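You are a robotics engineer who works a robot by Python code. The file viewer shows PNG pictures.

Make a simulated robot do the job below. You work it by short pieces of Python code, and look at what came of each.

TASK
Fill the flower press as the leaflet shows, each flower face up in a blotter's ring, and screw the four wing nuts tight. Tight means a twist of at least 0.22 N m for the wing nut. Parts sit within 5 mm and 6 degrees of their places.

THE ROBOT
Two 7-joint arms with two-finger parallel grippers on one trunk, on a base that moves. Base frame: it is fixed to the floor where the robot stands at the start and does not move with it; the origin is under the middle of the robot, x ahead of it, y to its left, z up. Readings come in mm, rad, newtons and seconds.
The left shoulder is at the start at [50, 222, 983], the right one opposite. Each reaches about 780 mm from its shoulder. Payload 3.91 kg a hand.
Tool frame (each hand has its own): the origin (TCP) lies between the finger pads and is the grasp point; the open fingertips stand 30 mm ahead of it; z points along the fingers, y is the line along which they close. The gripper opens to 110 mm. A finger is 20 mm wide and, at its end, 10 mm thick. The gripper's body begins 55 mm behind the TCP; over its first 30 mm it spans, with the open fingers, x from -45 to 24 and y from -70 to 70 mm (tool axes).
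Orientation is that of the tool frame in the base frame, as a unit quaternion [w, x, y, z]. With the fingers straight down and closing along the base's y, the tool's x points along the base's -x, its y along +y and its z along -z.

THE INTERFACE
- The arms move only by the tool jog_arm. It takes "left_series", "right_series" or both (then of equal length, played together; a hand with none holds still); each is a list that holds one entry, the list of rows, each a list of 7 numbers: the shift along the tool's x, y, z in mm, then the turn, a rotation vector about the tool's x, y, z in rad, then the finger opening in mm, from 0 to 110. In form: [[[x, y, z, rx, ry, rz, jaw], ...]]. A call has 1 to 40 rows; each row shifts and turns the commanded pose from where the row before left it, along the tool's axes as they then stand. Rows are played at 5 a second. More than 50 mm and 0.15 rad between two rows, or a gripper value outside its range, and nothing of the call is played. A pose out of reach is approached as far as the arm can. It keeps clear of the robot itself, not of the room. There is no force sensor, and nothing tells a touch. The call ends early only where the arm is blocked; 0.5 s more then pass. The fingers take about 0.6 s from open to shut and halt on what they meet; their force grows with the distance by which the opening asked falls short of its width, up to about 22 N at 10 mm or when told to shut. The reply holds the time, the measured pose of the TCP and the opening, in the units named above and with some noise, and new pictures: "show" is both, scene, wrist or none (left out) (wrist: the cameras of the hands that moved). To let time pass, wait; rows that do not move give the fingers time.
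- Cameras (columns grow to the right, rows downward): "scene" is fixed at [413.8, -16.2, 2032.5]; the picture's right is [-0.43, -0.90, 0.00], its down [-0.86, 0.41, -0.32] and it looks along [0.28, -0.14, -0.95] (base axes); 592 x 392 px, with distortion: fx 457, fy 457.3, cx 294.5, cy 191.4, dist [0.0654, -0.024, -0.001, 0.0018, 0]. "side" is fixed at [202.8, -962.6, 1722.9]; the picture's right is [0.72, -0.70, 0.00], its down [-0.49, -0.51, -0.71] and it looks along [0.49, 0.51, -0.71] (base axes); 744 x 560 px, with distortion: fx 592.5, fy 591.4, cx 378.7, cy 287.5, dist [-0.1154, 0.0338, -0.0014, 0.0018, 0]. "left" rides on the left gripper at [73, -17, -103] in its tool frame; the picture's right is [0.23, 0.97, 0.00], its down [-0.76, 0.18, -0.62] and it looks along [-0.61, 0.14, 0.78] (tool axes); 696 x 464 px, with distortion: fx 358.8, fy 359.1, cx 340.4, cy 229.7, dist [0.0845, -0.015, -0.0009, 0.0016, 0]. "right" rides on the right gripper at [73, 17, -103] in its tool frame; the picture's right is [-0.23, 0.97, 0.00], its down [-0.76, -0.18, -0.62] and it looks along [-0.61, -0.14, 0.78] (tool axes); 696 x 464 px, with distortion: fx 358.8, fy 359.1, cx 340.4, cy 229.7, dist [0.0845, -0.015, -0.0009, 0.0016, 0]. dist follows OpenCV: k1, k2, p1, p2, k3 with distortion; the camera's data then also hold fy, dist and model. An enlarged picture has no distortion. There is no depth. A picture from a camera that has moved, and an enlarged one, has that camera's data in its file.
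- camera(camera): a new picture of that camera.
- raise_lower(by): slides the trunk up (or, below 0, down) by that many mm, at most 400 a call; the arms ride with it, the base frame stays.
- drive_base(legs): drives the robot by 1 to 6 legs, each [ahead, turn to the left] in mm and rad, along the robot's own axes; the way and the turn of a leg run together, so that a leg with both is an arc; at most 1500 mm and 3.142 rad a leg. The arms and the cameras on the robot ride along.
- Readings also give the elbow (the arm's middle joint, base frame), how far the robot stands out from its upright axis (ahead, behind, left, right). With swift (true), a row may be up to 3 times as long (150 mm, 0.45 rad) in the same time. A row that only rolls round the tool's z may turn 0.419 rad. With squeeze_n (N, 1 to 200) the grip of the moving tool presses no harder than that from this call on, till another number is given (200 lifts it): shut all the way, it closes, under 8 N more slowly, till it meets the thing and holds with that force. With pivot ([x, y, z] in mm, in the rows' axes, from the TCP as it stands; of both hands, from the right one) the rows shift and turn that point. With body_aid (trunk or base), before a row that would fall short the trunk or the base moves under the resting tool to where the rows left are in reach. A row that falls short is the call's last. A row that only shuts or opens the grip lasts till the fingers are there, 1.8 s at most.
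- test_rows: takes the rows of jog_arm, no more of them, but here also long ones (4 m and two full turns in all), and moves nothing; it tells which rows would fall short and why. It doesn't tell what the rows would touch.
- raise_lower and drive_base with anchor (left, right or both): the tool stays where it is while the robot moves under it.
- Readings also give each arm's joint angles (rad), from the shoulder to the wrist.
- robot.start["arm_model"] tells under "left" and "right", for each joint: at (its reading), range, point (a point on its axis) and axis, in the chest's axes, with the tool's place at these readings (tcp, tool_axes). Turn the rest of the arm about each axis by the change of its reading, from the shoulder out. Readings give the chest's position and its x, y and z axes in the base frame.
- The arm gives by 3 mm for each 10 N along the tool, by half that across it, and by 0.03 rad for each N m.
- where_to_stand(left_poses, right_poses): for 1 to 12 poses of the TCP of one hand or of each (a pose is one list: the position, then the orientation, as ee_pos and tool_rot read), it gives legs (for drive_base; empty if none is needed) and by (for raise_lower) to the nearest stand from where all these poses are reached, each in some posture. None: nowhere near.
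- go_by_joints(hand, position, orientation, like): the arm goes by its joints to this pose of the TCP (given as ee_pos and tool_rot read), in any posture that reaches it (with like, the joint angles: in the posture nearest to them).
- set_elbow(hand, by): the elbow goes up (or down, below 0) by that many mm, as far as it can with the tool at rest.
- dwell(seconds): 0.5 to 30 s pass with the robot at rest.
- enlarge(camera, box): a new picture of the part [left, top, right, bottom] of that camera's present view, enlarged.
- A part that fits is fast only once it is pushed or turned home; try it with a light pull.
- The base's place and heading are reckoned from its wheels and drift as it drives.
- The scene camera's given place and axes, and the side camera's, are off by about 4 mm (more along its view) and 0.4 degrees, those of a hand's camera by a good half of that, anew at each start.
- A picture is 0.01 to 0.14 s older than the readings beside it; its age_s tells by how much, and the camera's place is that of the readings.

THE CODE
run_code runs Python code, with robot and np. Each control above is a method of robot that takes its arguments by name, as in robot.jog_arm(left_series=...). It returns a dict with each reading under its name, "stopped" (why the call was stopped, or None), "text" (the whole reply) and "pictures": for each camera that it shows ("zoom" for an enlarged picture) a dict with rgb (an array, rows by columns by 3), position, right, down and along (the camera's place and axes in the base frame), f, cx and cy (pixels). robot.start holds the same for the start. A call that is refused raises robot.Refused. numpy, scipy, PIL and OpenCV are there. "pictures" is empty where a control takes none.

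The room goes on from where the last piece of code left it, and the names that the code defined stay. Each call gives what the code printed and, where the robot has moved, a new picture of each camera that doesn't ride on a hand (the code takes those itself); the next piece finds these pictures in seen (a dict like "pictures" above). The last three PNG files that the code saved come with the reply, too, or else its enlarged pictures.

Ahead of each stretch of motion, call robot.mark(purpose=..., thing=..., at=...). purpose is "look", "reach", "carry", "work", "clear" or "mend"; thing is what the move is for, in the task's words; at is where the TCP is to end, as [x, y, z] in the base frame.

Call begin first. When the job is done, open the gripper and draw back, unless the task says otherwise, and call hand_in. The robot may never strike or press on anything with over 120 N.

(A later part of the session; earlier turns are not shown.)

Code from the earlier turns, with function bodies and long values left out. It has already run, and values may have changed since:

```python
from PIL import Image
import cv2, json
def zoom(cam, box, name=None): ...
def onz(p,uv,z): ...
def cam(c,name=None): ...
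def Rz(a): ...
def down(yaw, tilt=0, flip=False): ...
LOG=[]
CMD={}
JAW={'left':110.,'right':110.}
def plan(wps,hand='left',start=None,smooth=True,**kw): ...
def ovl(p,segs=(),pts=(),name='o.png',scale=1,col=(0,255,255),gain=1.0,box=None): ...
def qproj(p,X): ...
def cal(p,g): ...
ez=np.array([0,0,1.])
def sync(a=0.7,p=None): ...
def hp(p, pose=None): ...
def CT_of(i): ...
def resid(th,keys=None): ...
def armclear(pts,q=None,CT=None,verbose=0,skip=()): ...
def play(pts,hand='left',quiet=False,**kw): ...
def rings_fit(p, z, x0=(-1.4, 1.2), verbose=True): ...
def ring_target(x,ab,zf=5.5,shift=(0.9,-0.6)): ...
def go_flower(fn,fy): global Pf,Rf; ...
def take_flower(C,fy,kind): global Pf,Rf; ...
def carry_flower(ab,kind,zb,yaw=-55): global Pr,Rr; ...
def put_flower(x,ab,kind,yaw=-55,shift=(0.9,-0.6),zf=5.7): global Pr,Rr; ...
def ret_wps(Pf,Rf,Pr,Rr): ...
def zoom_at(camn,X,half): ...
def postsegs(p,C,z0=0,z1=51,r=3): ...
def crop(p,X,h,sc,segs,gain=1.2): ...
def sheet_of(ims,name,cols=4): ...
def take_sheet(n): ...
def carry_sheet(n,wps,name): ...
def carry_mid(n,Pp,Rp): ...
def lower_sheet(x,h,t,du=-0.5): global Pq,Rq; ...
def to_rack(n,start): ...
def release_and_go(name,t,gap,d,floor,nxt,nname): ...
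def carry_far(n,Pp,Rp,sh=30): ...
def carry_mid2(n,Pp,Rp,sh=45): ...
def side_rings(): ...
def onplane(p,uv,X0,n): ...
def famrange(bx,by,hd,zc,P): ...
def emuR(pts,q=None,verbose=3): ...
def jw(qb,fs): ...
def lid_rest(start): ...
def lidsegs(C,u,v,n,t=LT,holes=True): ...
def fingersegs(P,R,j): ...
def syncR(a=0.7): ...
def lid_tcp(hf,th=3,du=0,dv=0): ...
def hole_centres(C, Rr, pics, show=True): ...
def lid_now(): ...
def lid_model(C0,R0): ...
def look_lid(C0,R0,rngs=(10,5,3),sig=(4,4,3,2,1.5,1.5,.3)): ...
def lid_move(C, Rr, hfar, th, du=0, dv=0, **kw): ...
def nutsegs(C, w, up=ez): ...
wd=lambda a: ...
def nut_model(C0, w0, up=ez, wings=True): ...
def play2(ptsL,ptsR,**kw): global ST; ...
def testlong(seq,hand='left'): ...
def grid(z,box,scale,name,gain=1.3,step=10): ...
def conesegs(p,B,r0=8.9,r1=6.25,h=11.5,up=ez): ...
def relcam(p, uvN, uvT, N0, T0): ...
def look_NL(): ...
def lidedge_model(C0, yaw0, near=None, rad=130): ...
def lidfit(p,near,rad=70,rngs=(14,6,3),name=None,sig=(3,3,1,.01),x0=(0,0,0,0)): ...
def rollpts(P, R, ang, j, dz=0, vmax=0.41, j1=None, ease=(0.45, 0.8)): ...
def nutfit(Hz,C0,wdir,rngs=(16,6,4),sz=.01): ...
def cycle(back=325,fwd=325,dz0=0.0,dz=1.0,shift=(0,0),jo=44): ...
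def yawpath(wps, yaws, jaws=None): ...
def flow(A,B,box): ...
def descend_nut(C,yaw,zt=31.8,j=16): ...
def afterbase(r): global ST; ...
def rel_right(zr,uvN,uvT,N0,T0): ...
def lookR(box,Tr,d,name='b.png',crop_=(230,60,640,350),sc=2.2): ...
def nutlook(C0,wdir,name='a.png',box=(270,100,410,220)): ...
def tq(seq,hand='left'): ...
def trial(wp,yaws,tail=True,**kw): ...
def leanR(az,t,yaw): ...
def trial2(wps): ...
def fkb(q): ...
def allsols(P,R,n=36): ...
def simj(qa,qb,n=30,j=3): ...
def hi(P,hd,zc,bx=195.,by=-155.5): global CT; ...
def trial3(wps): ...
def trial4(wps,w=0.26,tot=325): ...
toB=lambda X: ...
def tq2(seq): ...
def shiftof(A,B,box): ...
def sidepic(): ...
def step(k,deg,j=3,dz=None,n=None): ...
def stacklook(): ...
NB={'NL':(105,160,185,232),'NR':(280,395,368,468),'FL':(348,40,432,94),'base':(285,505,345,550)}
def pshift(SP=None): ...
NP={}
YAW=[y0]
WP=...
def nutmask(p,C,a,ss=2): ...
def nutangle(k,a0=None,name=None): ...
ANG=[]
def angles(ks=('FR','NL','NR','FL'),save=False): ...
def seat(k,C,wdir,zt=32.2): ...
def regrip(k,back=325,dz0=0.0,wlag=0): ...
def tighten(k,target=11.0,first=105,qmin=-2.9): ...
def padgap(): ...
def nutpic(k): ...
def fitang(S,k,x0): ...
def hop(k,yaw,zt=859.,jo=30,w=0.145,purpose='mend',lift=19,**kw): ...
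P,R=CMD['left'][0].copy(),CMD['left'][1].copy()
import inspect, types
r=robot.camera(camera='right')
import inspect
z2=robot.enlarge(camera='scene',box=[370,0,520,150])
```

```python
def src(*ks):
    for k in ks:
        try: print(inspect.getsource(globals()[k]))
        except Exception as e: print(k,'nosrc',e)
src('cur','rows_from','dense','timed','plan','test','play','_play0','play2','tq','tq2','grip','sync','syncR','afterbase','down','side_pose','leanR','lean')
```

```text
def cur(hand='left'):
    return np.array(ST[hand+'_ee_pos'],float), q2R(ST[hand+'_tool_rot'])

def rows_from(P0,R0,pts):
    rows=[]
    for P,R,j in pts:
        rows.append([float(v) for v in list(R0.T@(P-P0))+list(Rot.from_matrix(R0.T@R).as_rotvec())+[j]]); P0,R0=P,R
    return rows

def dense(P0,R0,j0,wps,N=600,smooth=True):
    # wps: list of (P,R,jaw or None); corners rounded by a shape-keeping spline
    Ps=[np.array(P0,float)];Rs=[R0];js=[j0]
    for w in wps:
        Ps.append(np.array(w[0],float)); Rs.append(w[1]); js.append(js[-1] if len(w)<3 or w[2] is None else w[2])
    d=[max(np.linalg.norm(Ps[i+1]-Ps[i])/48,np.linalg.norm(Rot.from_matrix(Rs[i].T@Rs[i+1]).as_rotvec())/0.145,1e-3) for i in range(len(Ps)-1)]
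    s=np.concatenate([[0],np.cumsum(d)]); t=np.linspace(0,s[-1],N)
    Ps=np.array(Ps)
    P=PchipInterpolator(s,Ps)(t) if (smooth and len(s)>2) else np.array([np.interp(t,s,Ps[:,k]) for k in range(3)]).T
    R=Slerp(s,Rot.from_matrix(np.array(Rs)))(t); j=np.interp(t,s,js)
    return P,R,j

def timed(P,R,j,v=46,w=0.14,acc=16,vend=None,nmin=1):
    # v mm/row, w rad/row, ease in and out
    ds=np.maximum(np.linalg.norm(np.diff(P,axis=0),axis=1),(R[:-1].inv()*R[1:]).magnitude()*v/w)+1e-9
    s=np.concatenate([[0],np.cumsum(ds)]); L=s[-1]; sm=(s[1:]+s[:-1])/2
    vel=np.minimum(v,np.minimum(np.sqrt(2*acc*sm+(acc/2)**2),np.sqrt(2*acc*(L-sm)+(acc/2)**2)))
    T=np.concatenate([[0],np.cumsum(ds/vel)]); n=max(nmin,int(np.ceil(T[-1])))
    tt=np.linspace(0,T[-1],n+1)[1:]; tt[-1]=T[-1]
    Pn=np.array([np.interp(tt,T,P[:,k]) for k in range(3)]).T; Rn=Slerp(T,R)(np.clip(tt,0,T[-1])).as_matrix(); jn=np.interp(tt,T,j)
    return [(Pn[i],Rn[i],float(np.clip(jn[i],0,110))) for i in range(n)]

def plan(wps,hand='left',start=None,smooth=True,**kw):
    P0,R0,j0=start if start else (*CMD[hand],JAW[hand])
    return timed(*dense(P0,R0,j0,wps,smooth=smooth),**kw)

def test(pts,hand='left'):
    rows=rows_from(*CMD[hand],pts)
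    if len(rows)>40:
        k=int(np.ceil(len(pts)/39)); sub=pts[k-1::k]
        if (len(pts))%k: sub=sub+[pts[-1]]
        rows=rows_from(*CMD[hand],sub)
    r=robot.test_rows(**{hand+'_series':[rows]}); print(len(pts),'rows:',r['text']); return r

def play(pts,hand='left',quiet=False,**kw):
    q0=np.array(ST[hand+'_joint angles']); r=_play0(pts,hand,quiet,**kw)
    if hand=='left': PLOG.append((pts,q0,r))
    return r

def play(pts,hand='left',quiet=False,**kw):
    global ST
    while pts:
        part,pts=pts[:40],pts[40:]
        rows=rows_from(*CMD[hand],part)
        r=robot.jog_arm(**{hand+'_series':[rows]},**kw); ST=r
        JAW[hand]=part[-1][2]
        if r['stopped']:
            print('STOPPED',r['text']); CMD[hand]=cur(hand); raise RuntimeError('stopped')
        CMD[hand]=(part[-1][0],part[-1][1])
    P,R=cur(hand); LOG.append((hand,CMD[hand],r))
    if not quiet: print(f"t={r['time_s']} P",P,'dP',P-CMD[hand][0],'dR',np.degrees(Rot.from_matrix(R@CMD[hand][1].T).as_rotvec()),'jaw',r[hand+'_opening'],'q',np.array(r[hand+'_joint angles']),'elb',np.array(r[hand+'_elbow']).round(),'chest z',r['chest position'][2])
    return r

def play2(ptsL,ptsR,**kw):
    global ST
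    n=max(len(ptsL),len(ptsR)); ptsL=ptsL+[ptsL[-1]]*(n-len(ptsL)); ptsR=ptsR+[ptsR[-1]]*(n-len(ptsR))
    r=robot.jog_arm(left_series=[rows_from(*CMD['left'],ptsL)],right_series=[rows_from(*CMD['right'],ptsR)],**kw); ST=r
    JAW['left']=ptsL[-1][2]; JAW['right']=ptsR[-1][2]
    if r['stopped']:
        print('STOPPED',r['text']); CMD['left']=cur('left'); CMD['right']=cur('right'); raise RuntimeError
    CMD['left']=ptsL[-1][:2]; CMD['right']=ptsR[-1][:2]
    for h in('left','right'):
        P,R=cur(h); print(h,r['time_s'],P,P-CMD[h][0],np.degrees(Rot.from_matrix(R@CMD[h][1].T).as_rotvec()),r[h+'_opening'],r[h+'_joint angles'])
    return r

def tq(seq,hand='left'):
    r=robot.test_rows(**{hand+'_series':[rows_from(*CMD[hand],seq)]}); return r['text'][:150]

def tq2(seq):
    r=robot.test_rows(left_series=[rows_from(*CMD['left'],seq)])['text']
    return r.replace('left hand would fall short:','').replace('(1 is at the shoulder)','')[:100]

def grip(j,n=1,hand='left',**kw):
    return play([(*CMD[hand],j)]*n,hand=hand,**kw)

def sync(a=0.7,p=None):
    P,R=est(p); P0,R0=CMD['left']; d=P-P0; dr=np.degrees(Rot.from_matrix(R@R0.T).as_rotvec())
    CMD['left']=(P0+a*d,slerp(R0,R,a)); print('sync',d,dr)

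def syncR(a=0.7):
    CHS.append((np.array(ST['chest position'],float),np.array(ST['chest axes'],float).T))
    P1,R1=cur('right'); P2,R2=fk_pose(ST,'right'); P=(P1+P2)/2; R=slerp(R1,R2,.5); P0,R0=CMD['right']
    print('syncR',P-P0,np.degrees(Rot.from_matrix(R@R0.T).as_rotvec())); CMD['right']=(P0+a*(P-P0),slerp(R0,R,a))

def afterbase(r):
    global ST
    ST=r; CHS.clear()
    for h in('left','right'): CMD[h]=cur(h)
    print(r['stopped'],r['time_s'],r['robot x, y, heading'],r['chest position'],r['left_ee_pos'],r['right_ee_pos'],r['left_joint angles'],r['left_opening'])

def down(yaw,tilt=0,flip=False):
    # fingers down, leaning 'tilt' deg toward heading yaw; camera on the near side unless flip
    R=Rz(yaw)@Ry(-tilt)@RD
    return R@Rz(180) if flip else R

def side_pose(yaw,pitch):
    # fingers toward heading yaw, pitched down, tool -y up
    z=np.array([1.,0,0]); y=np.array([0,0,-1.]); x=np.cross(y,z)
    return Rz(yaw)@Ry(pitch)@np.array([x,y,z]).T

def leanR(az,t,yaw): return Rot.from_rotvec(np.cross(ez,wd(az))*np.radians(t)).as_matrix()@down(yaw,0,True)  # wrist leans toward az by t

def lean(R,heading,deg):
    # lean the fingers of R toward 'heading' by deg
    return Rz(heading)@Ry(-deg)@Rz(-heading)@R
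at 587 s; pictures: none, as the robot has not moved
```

```python
last=None
for i,(h,(P,R),r) in enumerate(LOG):
    key=(tuple(np.round(r['robot x, y, heading'],2)),round(r['chest position'][2]/15))
    if key!=last and (last is None or np.abs(np.array(key[0])-last[0]).max()>3 or abs(key[0][2]-last[0][2])>.03 or abs(key[1]-last[1])>1):
        print(i,h,r['time_s'],r['robot x, y, heading'],r['chest position'],P.round()); last=key
for i in list(range(0,12))+list(range(74,112)):
    h,(P,R),r=LOG[i]; print(i,h[0],r['time_s'],P.round(),'z',R[:,2].round(2),'y',R[:,1].round(2),r[h+'_opening'],np.round(r[h+'_joint angles'],2))
S=cal(cam('side'),'side')
for uv in [(180,340),(290,445),(400,545)]: print(onz(S,uv,740))
```

```text
0 left 10.9 [197.1, -154.9, -1.047] [194.8, -156.0, 1098.5] [ 650. -350. 1030.]
19 left 60.0 [197.1, -154.9, -1.047] [193.7, -155.1, 1140.4] [ 708. -629.  797.]
115 left 326.9 [196.5, -152.4, -1.311] [194.5, -155.6, 1139.5] [ 600. -654.  853.]
128 left 377.8 [196.5, -152.4, -1.311] [195.1, -156.4, 1070.0] [ 770. -534.  852.]
139 left 426.6 [194.9, -151.8, -1.819] [195.3, -155.4, 1069.0] [ 748. -676.  880.]
0 l 10.9 [ 650. -350. 1030.] z [ 0.1  -0.04 -0.99] y [-0.93  0.34 -0.1 ] 60.3 [ 2.18  1.11 -1.88  1.96 -1.35  1.69 -0.06]
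1 l 15.0 [ 649. -150.  967.] z [-0. -0. -1.] y [ 0.05 -1.    0.  ] 24.3 [ 2.02  1.92 -1.66  2.39 -1.43  1.91  1.6 ]
2 l 16.0 [ 649. -150.  927.] z [ 0. -0. -1.] y [ 0.05 -1.    0.  ] 24.3 [ 1.87  1.96 -1.72  2.42 -1.55  1.74  1.57]
3 l 16.8 [ 649. -150.  927.] z [ 0. -0. -1.] y [ 0.05 -1.    0.  ] 2.9 [ 1.87  1.96 -1.72  2.42 -1.55  1.74  1.57]
4 l 19.5 [ 796. -148. 1068.] z [ 0.82  0.04 -0.57] y [ 0.05 -1.    0.  ] 2.9 [ 1.57  1.89 -1.23  2.39 -2.29  1.75  1.41]
5 l 23.3 [ 600. -582.  887.] z [ 0.94 -0.16 -0.31] y [-0.3   0.05 -0.95] 2.9 [ 1.63  0.02 -2.22  1.32 -2.34  1.76  0.75]
6 l 24.8 [ 600. -582.  817.] z [ 0.94 -0.16 -0.31] y [-0.3   0.05 -0.95] 2.9 [ 1.46 -0.04 -2.29  1.14 -2.39  1.69  0.79]
7 l 27.9 [ 563. -576.  863.] z [ 0.94 -0.16 -0.31] y [-0.3   0.05 -0.95] 49.8 [ 1.57 -0.04 -2.22  1.3  -2.33  1.82  0.79]
8 l 31.8 [ 657. -310.  963.] z [-0.  0. -1.] y [ 0.05 -1.   -0.  ] 20.3 [ 2.09  1.29 -1.96  2.07 -1.4   1.6   1.85]
9 l 33.0 [ 657. -311.  927.] z [-0. -0. -1.] y [ 0.05 -1.    0.  ] 20.3 [ 2.07  1.29 -2.07  2.08 -1.46  1.49  1.85]
10 l 33.8 [ 657. -311.  927.] z [-0. -0. -1.] y [ 0.05 -1.    0.  ] 1.2 [ 2.07  1.29 -2.07  2.08 -1.46  1.49  1.85]
11 l 38.7 [ 600. -582.  880.] z [ 0.94 -0.16 -0.31] y [-0.3   0.05 -0.95] 1.2 [ 1.68 -0.04 -2.35  1.3  -2.21  1.69  0.8 ]
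74 l 199.2 [ 637. -615.  810.] z [ 0.29 -0.41 -0.87] y [-0.82 -0.57  0.  ] 55.3 [ 1.22  0.42 -1.55  1.18 -2.28  1.03  1.04]
75 l 205.2 [867. 340. 820.] z [ 0.35  0.35 -0.87] y [ 0.71 -0.71  0.  ] 57.8 [ 1.86  2.22 -2.14  0.84 -1.82  0.77  0.68]
76 l 206.2 [867. 341. 785.] z [ 0.35  0.35 -0.87] y [ 0.71 -0.71  0.  ] 57.8 [ 2.    2.19 -2.26  0.71 -1.81  0.71  0.61]
77 l 207.4 [867. 341. 785.] z [ 0.35  0.35 -0.87] y [ 0.71 -0.71  0.  ] 46.4 [ 2.    2.19 -2.26  0.71 -1.81  0.71  0.61]
78 l 213.9 [ 650. -548.  844.] z [ 0.29 -0.41 -0.87] y [-0.82 -0.57  0.  ] 46.3 [ 1.29  0.69 -1.61  1.56 -2.27  1.09  1.15]
79 l 215.0 [ 651. -548.  809.] z [ 0.29 -0.41 -0.87] y [-0.82 -0.57  0.  ] 46.3 [ 1.23  0.66 -1.63  1.49 -2.33  1.03  1.17]
80 l 215.5 [ 651. -548.  809.] z [ 0.29 -0.41 -0.87] y [-0.82 -0.57  0.  ] 55.1 [ 1.23  0.66 -1.63  1.49 -2.33  1.03  1.17]
81 l 218.7 [ 651. -190.  963.] z [ 0. -0. -1.] y [ 0.05 -1.    0.  ] 19.7 [ 1.42  1.8  -1.37  2.37 -1.52  1.58  1.67]
82 l 219.7 [ 651. -190.  927.] z [ 0.  0. -1.] y [ 0.05 -1.    0.  ] 19.7 [ 1.33  1.78 -1.46  2.35 -1.62  1.46  1.69]
83 l 220.5 [ 651. -190.  927.] z [ 0.  0. -1.] y [ 0.05 -1.    0.  ] 1.1 [ 1.33  1.78 -1.45  2.35 -1.62  1.46  1.69]
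84 l 225.5 [ 599. -581.  894.] z [ 0.94 -0.16 -0.31] y [-0.3   0.05 -0.95] 1.1 [ 1.55 -0.01 -2.25  1.24 -2.36  1.74  0.77]
85 l 226.8 [ 601. -582.  835.] z [ 0.94 -0.16 -0.31] y [-0.31  0.05 -0.95] 1.1 [ 1.4  -0.06 -2.3   1.07 -2.41  1.66  0.8 ]
86 l 229.0 [ 576. -578.  836.] z [ 0.94 -0.16 -0.31] y [-0.31  0.05 -0.95] 72.2 [ 1.4  -0.09 -2.29  1.1  -2.4   1.71  0.82]
87 l 234.0 [644. -70. 963.] z [-0. -0. -1.] y [ 0.05 -1.    0.  ] 22.3 [ 1.75  2.31 -1.6   2.46 -1.57  1.73  1.24]
88 l 235.1 [644. -70. 927.] z [ 0.  0. -1.] y [ 0.05 -1.    0.  ] 20.0 [ 1.72  2.32 -1.74  2.46 -1.68  1.61  1.24]
89 l 235.8 [644. -70. 927.] z [ 0.  0. -1.] y [ 0.05 -1.    0.  ] 3.3 [ 1.73  2.32 -1.75  2.46 -1.69  1.62  1.24]
90 l 241.0 [ 599. -581.  896.] z [ 0.94 -0.16 -0.31] y [-0.3   0.05 -0.95] 3.3 [ 1.58 -0.01 -2.28  1.25 -2.34  1.72  0.78]
91 l 242.2 [ 597. -584.  840.] z [ 0.94 -0.17 -0.3 ] y [-0.3   0.06 -0.95] 3.3 [ 1.43 -0.08 -2.33  1.08 -2.38  1.66  0.8 ]
92 l 244.6 [ 574. -580.  841.] z [ 0.94 -0.17 -0.3 ] y [-0.3   0.06 -0.95] 77.3 [ 1.42 -0.11 -2.31  1.11 -2.37  1.71  0.82]
93 l 251.1 [657. 235. 830.] z [ 0. -0. -1.] y [ 0.91 -0.41  0.  ] 24.0 [ 1.17  2.56 -2.15  1.68 -1.21  0.77  1.05]
94 r 257.3 [ 500. -359.  841.] z [ 1.    0.05 -0.  ] y [ 0.05 -1.    0.  ] 29.7 [ 0.08  0.14 -0.99  1.7  -1.9   0.12 -1.1 ]
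95 r 258.8 [ 585. -354.  837.] z [ 1.    0.05 -0.  ] y [ 0.05 -1.    0.  ] 29.7 [ 0.33 -0.04 -1.16  1.36 -1.95 -0.05 -0.91]
96 r 259.5 [ 585. -354.  837.] z [ 1.    0.05 -0.  ] y [ 0.05 -1.    0.  ] 11.8 [ 0.34 -0.05 -1.16  1.36 -1.95 -0.04 -0.91]
97 r 262.2 [ 585. -354.  889.] z [ 1.    0.05 -0.  ] y [ 0.05 -1.    0.  ] 11.8 [ 0.65  0.05 -1.48  1.54 -0.92 -0.35 -1.56]
98 r 265.7 [ 611. -583.  837.] z [ 0.98 -0.17 -0.05] y [-0.05  0.01 -1.  ] 11.8 [ 0.67 -0.08 -0.93  0.86 -0.3   0.19 -0.81]
99 r 266.6 [ 613. -580.  826.] z [ 0.99 -0.17 -0.04] y [-0.04  0.01 -1.  ] 11.8 [ 0.66 -0.12 -0.89  0.8  -0.31  0.24 -0.84]
100 r 268.2 [ 613. -580.  812.] z [ 0.99 -0.17 -0.04] y [-0.04  0.01 -1.  ] 11.8 [ 0.65 -0.15 -0.85  0.72 -0.32  0.3  -0.88]
101 r 272.4 [ 490. -559.  837.] z [ 0.99 -0.17 -0.04] y [-0.04  0.01 -1.  ] 40.2 [ 0.42  0.32 -0.96  1.48 -0.29  0.04 -0.76]
102 l 275.2 [656. 235. 789.] z [ 0.  0. -1.] y [ 0.91 -0.41  0.  ] 2.7 [ 1.16  2.42 -2.32  1.61 -1.08  0.58  0.99]
103 l 280.2 [ 625. -510.  876.] z [ 0.  0. -1.] y [ 0.82 -0.57  0.  ] 2.7 [ 1.09  0.54 -1.03  1.36 -2.03  1.74  2.69]
104 l 281.5 [ 625. -510.  853.] z [ 0. -0. -1.] y [ 0.82 -0.57  0.  ] 2.7 [ 1.05  0.53 -1.05  1.36 -2.06  1.68  2.68]
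105 l 282.3 [ 625. -509.  850.] z [ 0. -0. -1.] y [ 0.82 -0.57  0.  ] 2.7 [ 1.05  0.54 -1.05  1.35 -2.06  1.68  2.67]
106 l 286.2 [ 625. -508.  848.] z [ 0. -0. -1.] y [ 0.99  0.17 -0.  ] 2.7 [ 1.31  0.6  -1.5   1.34 -1.76  1.45 -2.75]
107 l 290.4 [ 625. -508.  848.] z [ 0. -0. -1.] y [ 0.91 -0.42  0.  ] 44.3 [ 1.05  0.54 -1.06  1.35 -2.06  1.67  2.84]
108 l 294.6 [ 625. -508.  844.] z [ 0. -0. -1.] y [ 0.99  0.17 -0.  ] 2.4 [ 1.31  0.6  -1.51  1.34 -1.76  1.44 -2.75]
109 l 302.8 [ 625. -508.  843.] z [ 0. -0. -1.] y [ 0.99  0.17 -0.  ] 2.4 [ 1.31  0.6  -1.52  1.34 -1.76  1.43 -2.75]
110 l 311.1 [ 625. -508.  842.] z [ 0. -0. -1.] y [ 0.99  0.17 -0.  ] 2.4 [ 1.31  0.6  -1.52  1.34 -1.76  1.42 -2.75]
111 l 317.5 [703. 247. 812.] z [ 0. -0. -1.] y [-0.88 -0.48  0.  ] 23.6 [ 1.21  2.37 -2.21  1.45 -1.05  0.76 -1.27]
[465.32 -69.11 740.  ]
[ 480.77 -440.29  740.  ]
[ 493.86 -716.42  740.  ]
at 587 s; pictures: none, as the robot has not moved
```

```python
def plan_view(p,z,x0,x1,y0,y1,sc,name,pts=(),gain=1.2,step=50):
    xs=np.arange(x1,x0,-1/sc); ys=np.arange(y1,y0,-1/sc); X=np.stack(np.meshgrid(xs,ys,indexing='ij'),-1); X=np.concatenate([X,np.full(X.shape[:2]+(1,),z)],-1)
    uv=qproj(p,X.reshape(-1,3)).reshape(X.shape[0],X.shape[1],2).astype(np.float32)
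    im=cv2.remap(np.clip(p['rgb']*gain,0,255).astype(np.uint8),uv[...,0],uv[...,1],cv2.INTER_CUBIC)
    for x in range(int(np.ceil(x0/step))*step,int(x1),step):
        v=int((x1-x)*sc); cv2.line(im,(0,v),(10,v),(0,255,255),1); cv2.putText(im,str(x),(12,v+4),0,.4,(0,255,255),1)
    for y in range(int(np.ceil(y0/step))*step,int(y1),step):
        u=int((y1-y)*sc); cv2.line(im,(u,0),(u,10),(0,255,255),1); cv2.putText(im,str(y),(u-16,22),0,.4,(0,255,255),1)
    for q in pts: cv2.circle(im,(int((y1-q[1])*sc),int((x1-q[0])*sc)),int(10*sc),(255,0,0),1)
    if name: Image.fromarray(im).save(name)
    return im
Cc=cal(cam('scene'),'scene'); S=cal(cam('side'),'side')
plan_view(Cc,740,420,950,-950,50,1.1,'a.png'); plan_view(S,740,420,950,-950,50,1.1,'b.png')
P,R=CMD['left']
print(tq2(cycle(back=-322,fwd=-322,dz=-1.0)))
for sp in [(650,-450),(700,-460),(750,-470),(800,-485),(700,-745),(600,-720),(545,-520),(545,-600)]:
    Pk=np.array([*sp,783.]); M=(P+Pk)/2; M[2]=875
    for yaw in (268,250,230):
        pts=plan([(P+ez*22,R),(M,down((268+yaw)/2,0,True)),(Pk*[1,1,0]+[0,0,850],down(yaw,0,True)),(Pk,down(yaw,0,True))])
        print(sp,yaw,tq2(pts))
```

```text
every row is in reach
(650, -450) 268 every row is in reach
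(650, -450) 250 every row is in reach
(650, -450) 230 every row is in reach
(700, -460) 268 every row is in reach
(700, -460) 250 every row is in reach
(700, -460) 230 every row is in reach
(750, -470) 268 every row is in reach
(750, -470) 250 every row is in reach
(750, -470) 230 every row is in reach
(800, -485) 268 every row is in reach
(800, -485) 250 every row is in reach
(800, -485) 230 every row is in reach
(700, -745) 268  row 4, 5, 6 (row 4: joint 1, 5 at its end ; short by 26.0 mm and 0.0 rad; another posture of the ar
(700, -745) 250  row 4, 5, 6, 7 (row 4: joint 1 at its end ; short by 5.0 mm and 0.017 rad; another posture of the a
(700, -745) 230  row 6, 7, 8, 9 (row 6: joint 1 at its end ; short by 6.0 mm and 0.035 rad; another posture of the a
(600, -720) 268 every row is in reach
(600, -720) 250 every row is in reach
(600, -720) 230 every row is in reach
(545, -520) 268  row 7 (row 7: joint 2, 7 at its end ; short by 12.0 mm and 0.0 rad; another posture of the arm reac
(545, -520) 250 every row is in reach
(545, -520) 230 every row is in reach
(545, -600) 268 every row is in reach
(545, -600) 250 every row is in reach
(545, -600) 230 every row is in reach
at 587 s; pictures: scene, side, a.png, b.png
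```

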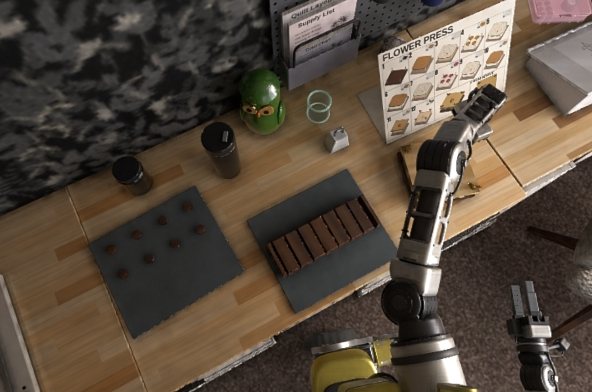

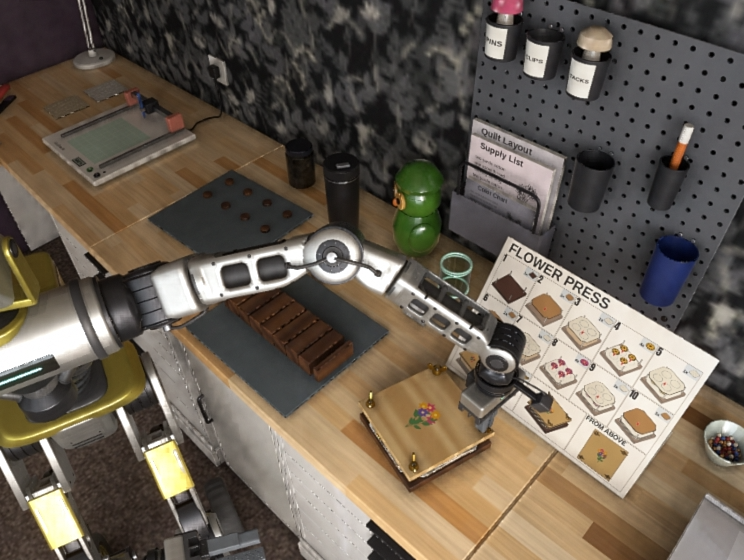

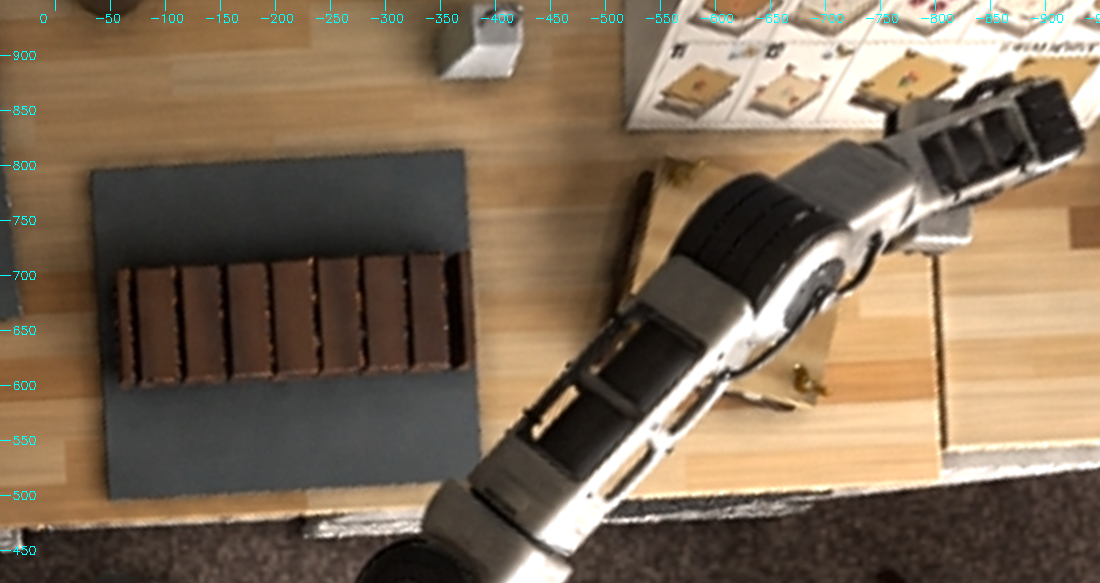

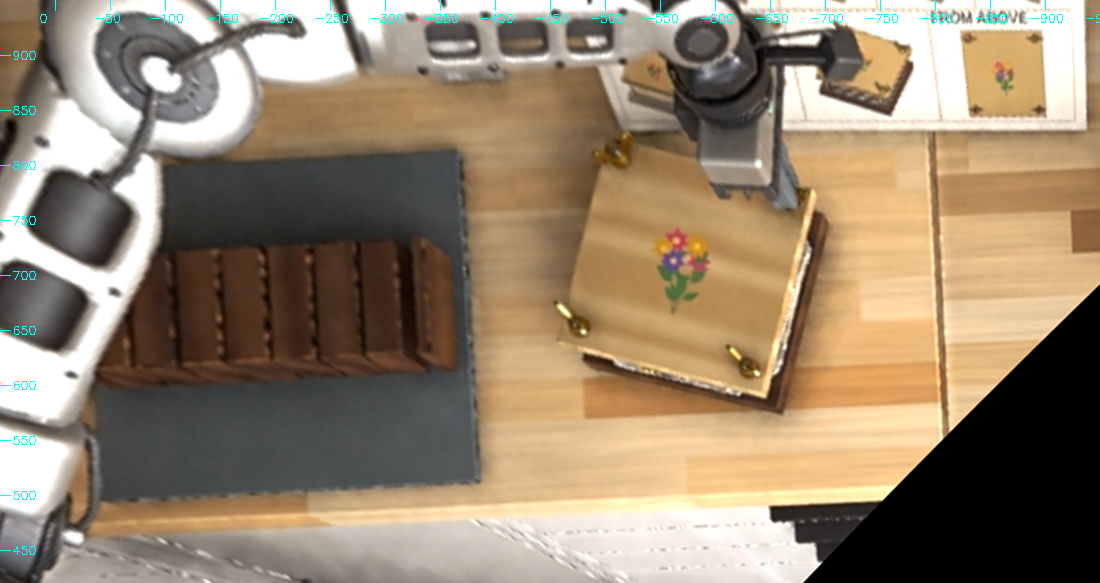

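```python
def uncycle(n=1,a=322,shift=(0,0),dz0=0.0,dz=-1.0):
    for i in range(n):
        pts=cycle(back=-a,fwd=-a,dz0=dz0 if i==0 else 0,dz=dz,shift=shift if i==0 else (0,0)); s=tq2(pts); assert 'every' in s,s
        play(pts)
def nutpic2(name='a.png'):
    P,R=CMD['left']; Hz=hp(zoom('left',(270,100,410,220))); ovl(Hz,nutsegs(P+R@[0,0,32.4],wd(YAW[0])),name=name,gain=1.4); return Hz
SPa=sidepic()
uncycle(1,shift=(-0.5,-0.2)); nutpic2()
SPb=sidepic(); print(shiftof(SPa,SPb,NB['base']))
zr=zoom('right',[345,70,405,110],'b.png')
```

```text
t=595.6 P [ 740.2 -680.7  841.2] dP [ 0.62 -0.12  0.27] dR [ 0.    0.   -0.07] jaw 2.5 q [-0.9   2.05  0.01  0.9   2.47 -1.13  2.71] elb [ 624. -441. 1142.] chest z 1070.6
(array([1.  , 0.14]), 0.99)
at 596 s; pictures: scene, side, a.png, b.png
```

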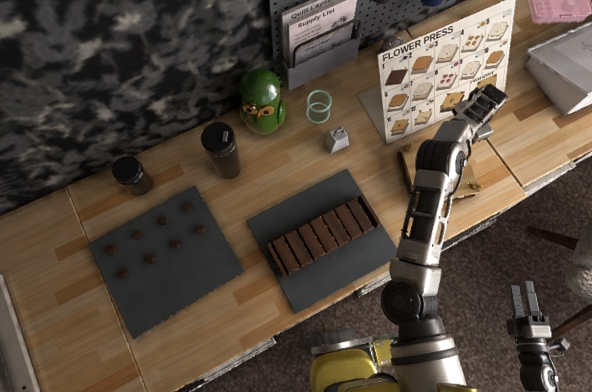

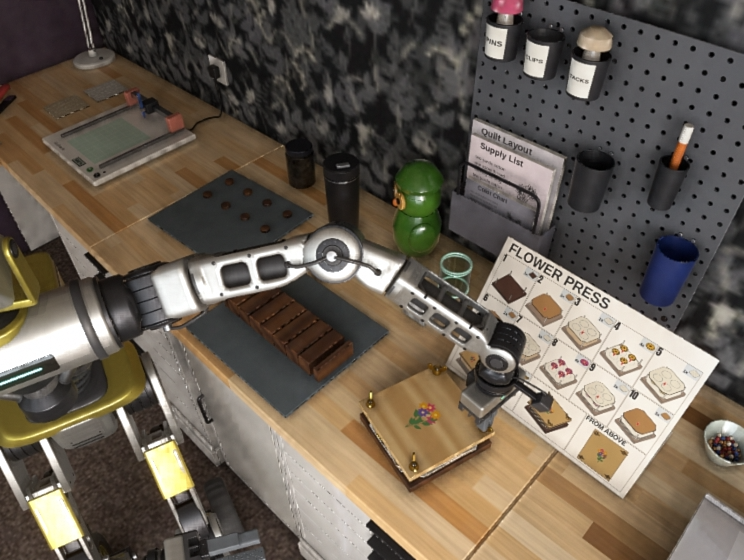

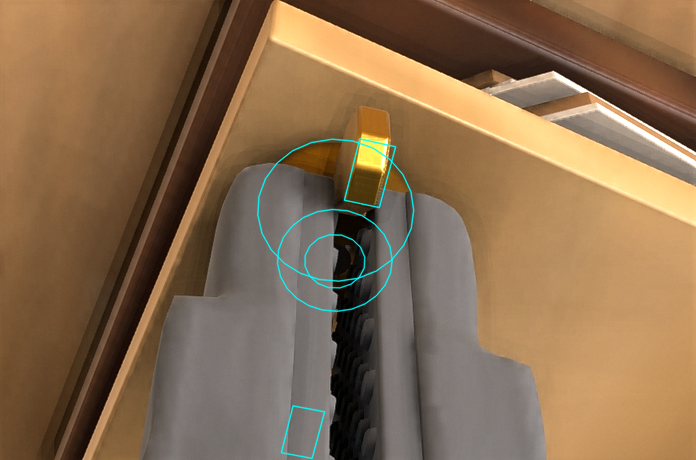

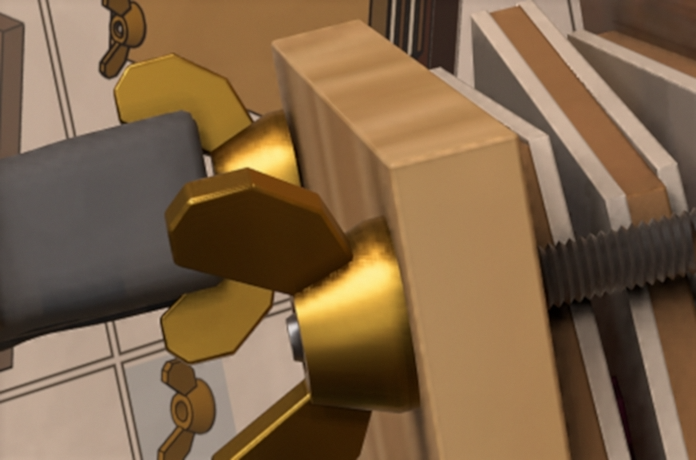

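```python
uncycle(3,shift=(0.3,0))
SPb=sidepic(); print(shiftof(SPa,SPb,NB['base']))
zr=zoom('right',[345,70,405,110],'b.png')
```

```text
t=603.8 P [ 740.3 -680.2  844.9] dP [0.42 0.38 2.97] dR [ 0.07 -0.41 -0.07] jaw 2.5 q [-0.88  2.06 -0.    0.91  2.47 -1.13  2.71] elb [ 624. -438. 1143.] chest z 1068.3
t=611.8 P [ 740.2 -679.   844.3] dP [0.32 1.58 1.37] dR [0.16 0.16 0.09] jaw 2.5 q [-0.89  2.05  0.01  0.9   2.47 -1.14  2.71] elb [ 626. -436. 1142.] chest z 1069.6
t=620.1 P [ 741.8 -681.1  845.2] dP [ 1.92 -0.52  1.27] dR [0.08 0.08 0.41] jaw 2.5 q [-0.89  2.05  0.01  0.9   2.47 -1.14  2.71] elb [ 624. -439. 1142.] chest z 1069.7
(array([1.58, 0.16]), 0.98)
at 620 s; pictures: scene, side, b.png
```

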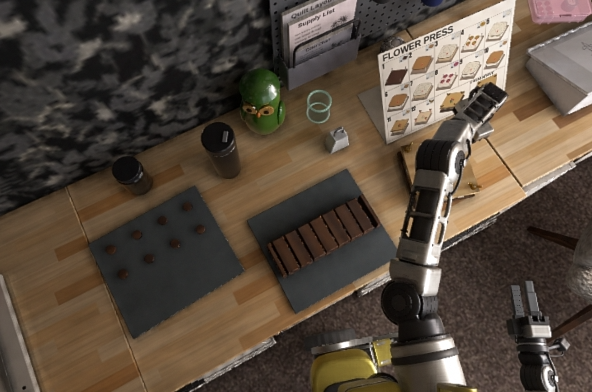

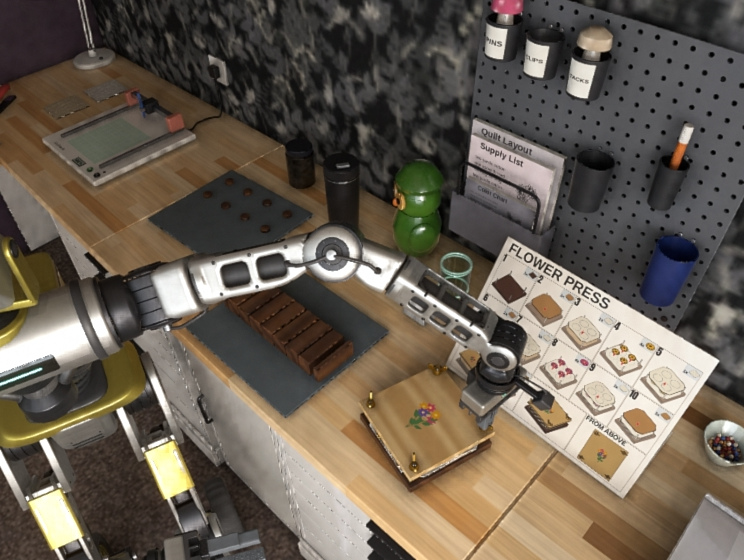

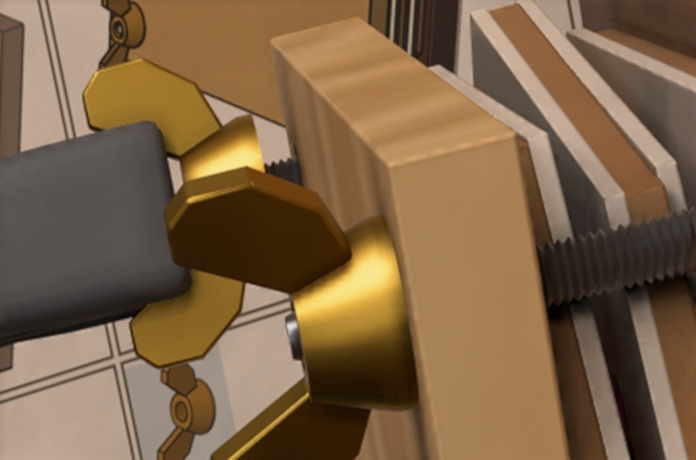

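```python
P,R=CMD['left']; A=zr['rgb']
r=play([(P+ez*1.5,R@Rz(-4),0),(P+ez*3,R@Rz(-8),0)]); YAW[0]+=8
zr=zoom('right',[345,70,405,110],'b.png'); B=zr['rgb']
for nm,bx in (('lid corner',(262,10,380,100)),('NR nut',(280,300,430,420)),('leaflet',(150,350,230,455)),('wing',(78,55,170,120))): print(nm,shiftof(A,B,bx))
```

```text
t=620.7 P [ 740.9 -679.9  849.1] dP [1.02 0.68 2.17] dR [-0.09  0.08 -0.13] jaw 2.5 q [-0.88  2.06 -0.01  0.9   2.48 -1.14  2.84] elb [ 623. -439. 1144.] chest z 1069.7
lid corner (array([ 0.97, -1.17]), 0.99)
NR nut (array([ 1.22, -1.26]), 1.0)
leaflet (array([ 0.71, -1.03]), 0.93)
wing (array([-0.03, -0.32]), 0.62)
at 621 s; pictures: scene, side, b.png
```

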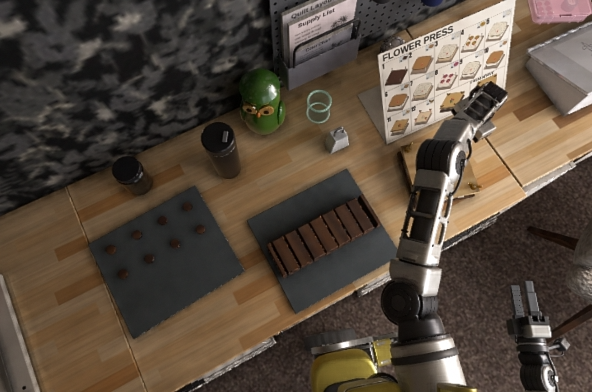

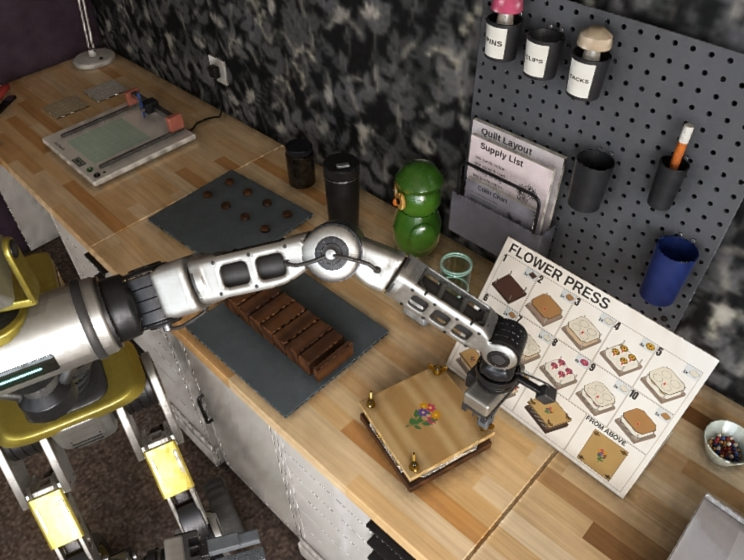

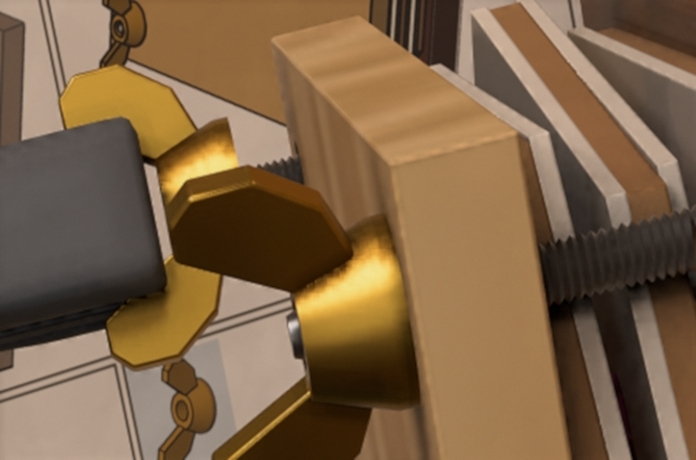

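```python
PARK={'FR':np.array([735.,-450,783.3]),'FL':np.array([782.,-455,783.3]),'NL':np.array([688.,-443,783.3]),'NR':np.array([641.,-435,783.3])}
PYAW={}
def park_nut(k,yaw=None):
    P,R=CMD['left']; y0=YAW[0]; yaw=y0-12 if yaw is None else yaw; Pk=PARK[k]; d=(Pk-P)*[1,1,0]; L=np.linalg.norm(d); e=d/L
    z=lambda q,h:np.array([q[0],q[1],h])
    wps=[z(P,P[2]+12),z(P+e*4,872),z(P+e*L*.45,886),z(Pk-e*8,858),z(Pk,815),Pk]
    pts=plan(yawpath(wps,[y0,y0,(y0+yaw)/2,yaw,yaw,yaw]),v=40,acc=10)
    s=tq2(pts); print(len(pts),s); assert 'every' in s
    robot.mark(purpose='mend',thing='wing nut',at=[float(v) for v in Pk])
    play(pts); YAW[0]=yaw; PYAW[k]=yaw
park_nut('FR',262)
zoom('side',[380,310,480,385],'b.png'); nutpic2()
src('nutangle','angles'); print(WP,ANG)
```

```text
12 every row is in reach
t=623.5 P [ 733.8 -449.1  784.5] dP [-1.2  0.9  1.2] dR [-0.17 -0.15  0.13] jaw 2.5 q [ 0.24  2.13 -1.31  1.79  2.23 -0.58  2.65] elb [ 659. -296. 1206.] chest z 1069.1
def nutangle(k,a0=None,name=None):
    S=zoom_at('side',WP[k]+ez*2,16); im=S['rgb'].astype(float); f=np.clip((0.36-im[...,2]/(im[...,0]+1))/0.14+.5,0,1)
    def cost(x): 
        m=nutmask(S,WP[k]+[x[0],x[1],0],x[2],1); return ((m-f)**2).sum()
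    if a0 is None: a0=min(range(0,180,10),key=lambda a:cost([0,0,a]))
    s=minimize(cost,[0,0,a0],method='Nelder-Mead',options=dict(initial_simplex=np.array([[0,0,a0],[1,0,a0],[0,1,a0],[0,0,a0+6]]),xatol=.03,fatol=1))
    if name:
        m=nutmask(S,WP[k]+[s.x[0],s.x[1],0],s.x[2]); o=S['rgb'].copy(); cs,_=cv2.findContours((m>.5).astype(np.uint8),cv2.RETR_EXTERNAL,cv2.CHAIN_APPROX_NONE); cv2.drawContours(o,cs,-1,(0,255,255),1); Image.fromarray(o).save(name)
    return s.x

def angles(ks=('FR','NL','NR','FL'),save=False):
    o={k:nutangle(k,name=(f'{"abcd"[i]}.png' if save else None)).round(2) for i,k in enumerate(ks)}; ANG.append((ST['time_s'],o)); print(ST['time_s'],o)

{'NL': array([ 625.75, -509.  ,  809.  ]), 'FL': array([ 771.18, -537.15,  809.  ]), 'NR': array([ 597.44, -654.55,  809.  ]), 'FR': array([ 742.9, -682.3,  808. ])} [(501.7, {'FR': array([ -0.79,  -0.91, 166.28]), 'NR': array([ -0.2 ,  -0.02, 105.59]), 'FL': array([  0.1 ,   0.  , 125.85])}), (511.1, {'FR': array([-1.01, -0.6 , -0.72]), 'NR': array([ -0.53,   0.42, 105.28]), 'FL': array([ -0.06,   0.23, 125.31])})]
at 624 s; pictures: scene, side, b.png, a.png
```

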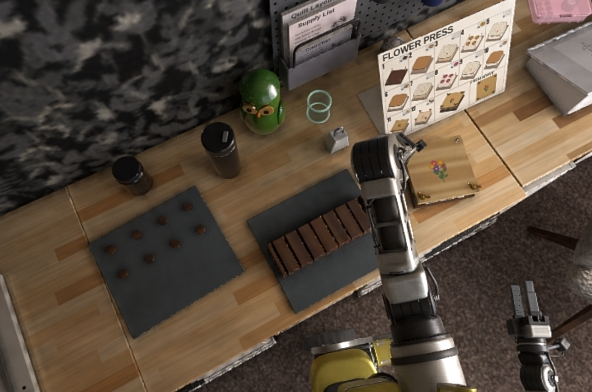

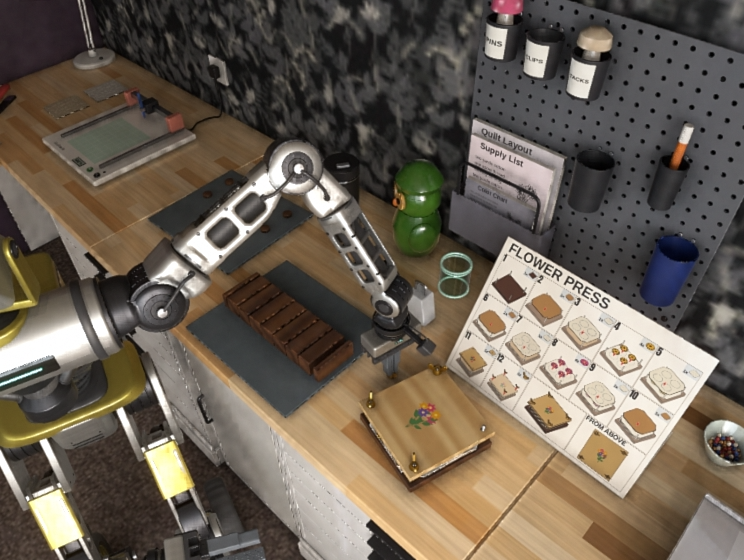

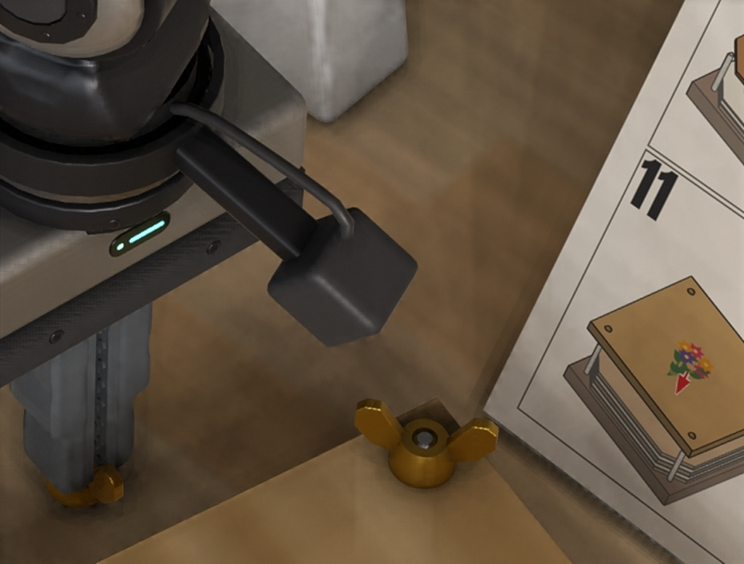

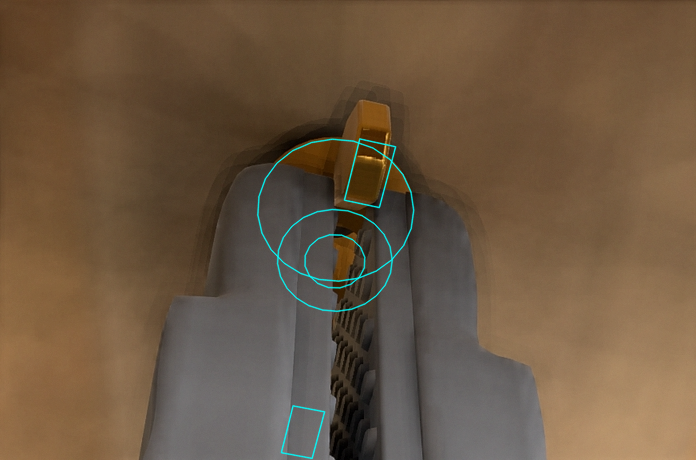

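```python
angles(('NL','NR','FL'))
def to_nut(k,yaw,zt=862.,jo=22,w=0.36,zc=872):
    P,R=CMD['left']; y0=YAW[0]; Ph=np.array([*NP[k][:2],zt]); z=lambda q,h:np.array([q[0],q[1],h])
    first=[(P,R,18)]+plan([(P+ez*16,R,20)],start=(P,R,18),v=16,acc=16)
    P1=first[-1][0]; d=(Ph-P1)*[1,1,0]
    wps=[z(P1,P1[2]+(850-P1[2])*.6),z(P1+d*.15,855),z(P1+d*.55,zc),z(P1+d*.9,zc-2),Ph]
    pts=first+plan(yawpath(wps,[y0+(yaw-y0)*f for f in(.15,.36,.6,.82,1)],[jo]*5),start=first[-1],v=42,w=w,acc=20)
    s=tq2(pts); print(len(pts),s)
    if 'every' not in s: return False
    robot.mark(purpose='mend',thing='wing nut',at=[float(Ph[0]),float(Ph[1]),841.0])
    play(pts,swift=True); YAW[0]=yaw; p=cam('left'); sync(0.7,p); return True
NP['FL']=np.array([775.,-535.5,0])
to_nut('FL',-55)
C,Ct,Hz=nutlook(np.array([*NP['FL'][:2],809.]),-55,box=(290,70,430,190))
```

```text
623.5 {'NL': array([ 0.78,  1.3 , 44.16]), 'NR': array([-6.41,  2.34, 47.14]), 'FL': array([ -0.61,  -5.35, 123.32])}
20 every row is in reach
t=628.2 P [ 774.8 -534.9  863.2] dP [-0.2  0.6  1.2] dR [-0.21 -0.15 -0.18] jaw 22.4 q [ 0.97  1.91 -1.28  1.44  1.8  -1.32 -2.76] elb [ 691. -268. 1121.] chest z 1069.1
sync [-0.1   0.95  0.81] [-0.15 -0.17 -0.22]
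fit [-1.18 -1.22 -0.77 -0.  ] n [53] med 0.5
nut [ 773.82 -536.72  808.23] in tool [ 0.77  2.02 54.34]
at 628 s; pictures: scene, side, a.png
```

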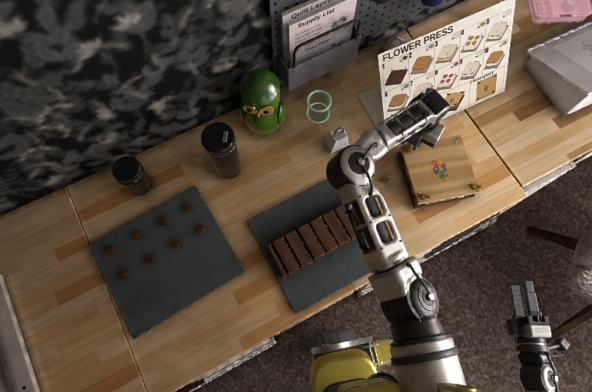

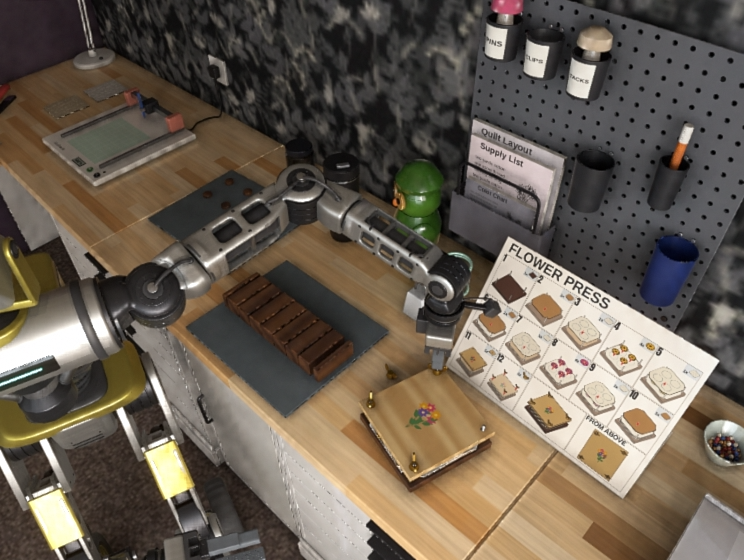

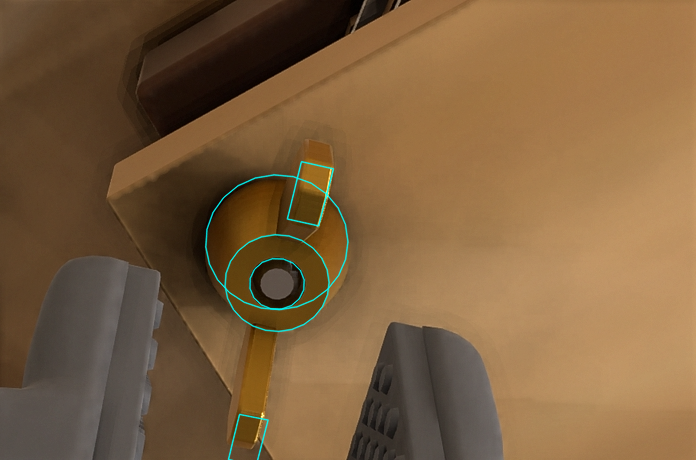

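```python
def down_on(k,C,zt=32.0,j=16):
    Rn=down(YAW[0],0,True); Pg=C-Rn@[0.0,-0.1,zt]
    play(plan([(Pg+ez*8,Rn,j),(Pg,Rn,j)],v=12,acc=6),quiet=True)
    C2,Ct,Hz=nutlook(C,YAW[0]); NP[k]=C2*[1,1,0]; return C2,Ct
def first_stroke(Ct,a=322):
    P,R=CMD['left']; dz=Ct[2]-32.2 if abs(Ct[2]-32.2)>0.7 else 0
    P1=P+R@[Ct[0]*.7,(Ct[1]+.1)*.7,dz]
    pts=[(P1,R,0)]+rollpts(P1,R,-np.radians(a),0,dz=-a/360); s=tq2(pts); assert 'every' in s,s
    play(pts); YAW[0]+=a
C2,Ct=down_on('FL',C)
if np.linalg.norm(Ct[:2])<1.6 and 30.8<Ct[2]<34:
    first_stroke(Ct); uncycle(2)
    print(shiftof(SPa,sidepic(),NB['base']))
zr=zoom('right',[350,140,420,187],'b.png')
```

```text
fit [-0.24  0.61 -1.99 -0.  ] n [53] med 0.52
nut [ 773.58 -536.12  806.24] in tool [-0.64 -0.25 33.99]
t=633.1 P [ 773.6 -537.3  842.3] dP [ 0.03 -0.94  2.96] dR [-0.16  0.17  0.08] jaw 2.7 q [ 0.53  1.94 -1.1   1.42  2.01 -1.11  2.8 ] elb [ 684. -291. 1150.] chest z 1069.1
t=641.4 P [ 774.  -536.2  842.8] dP [0.43 0.16 2.46] dR [0.   0.   0.41] jaw 2.7 q [ 0.56  1.93 -1.12  1.42  1.99 -1.12  2.81] elb [ 686. -292. 1152.] chest z 1071.1
t=649.4 P [ 773.7 -536.6  842.7] dP [ 0.13 -0.24  1.36] dR [-0.08 -0.08  0.08] jaw 2.7 q [ 0.56  1.94 -1.12  1.43  1.99 -1.12  2.81] elb [ 681. -288. 1151.] chest z 1071.3
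(array([ 2.66, -0.64]), 0.97)
at 649 s; pictures: scene, side, a.png, b.png
```

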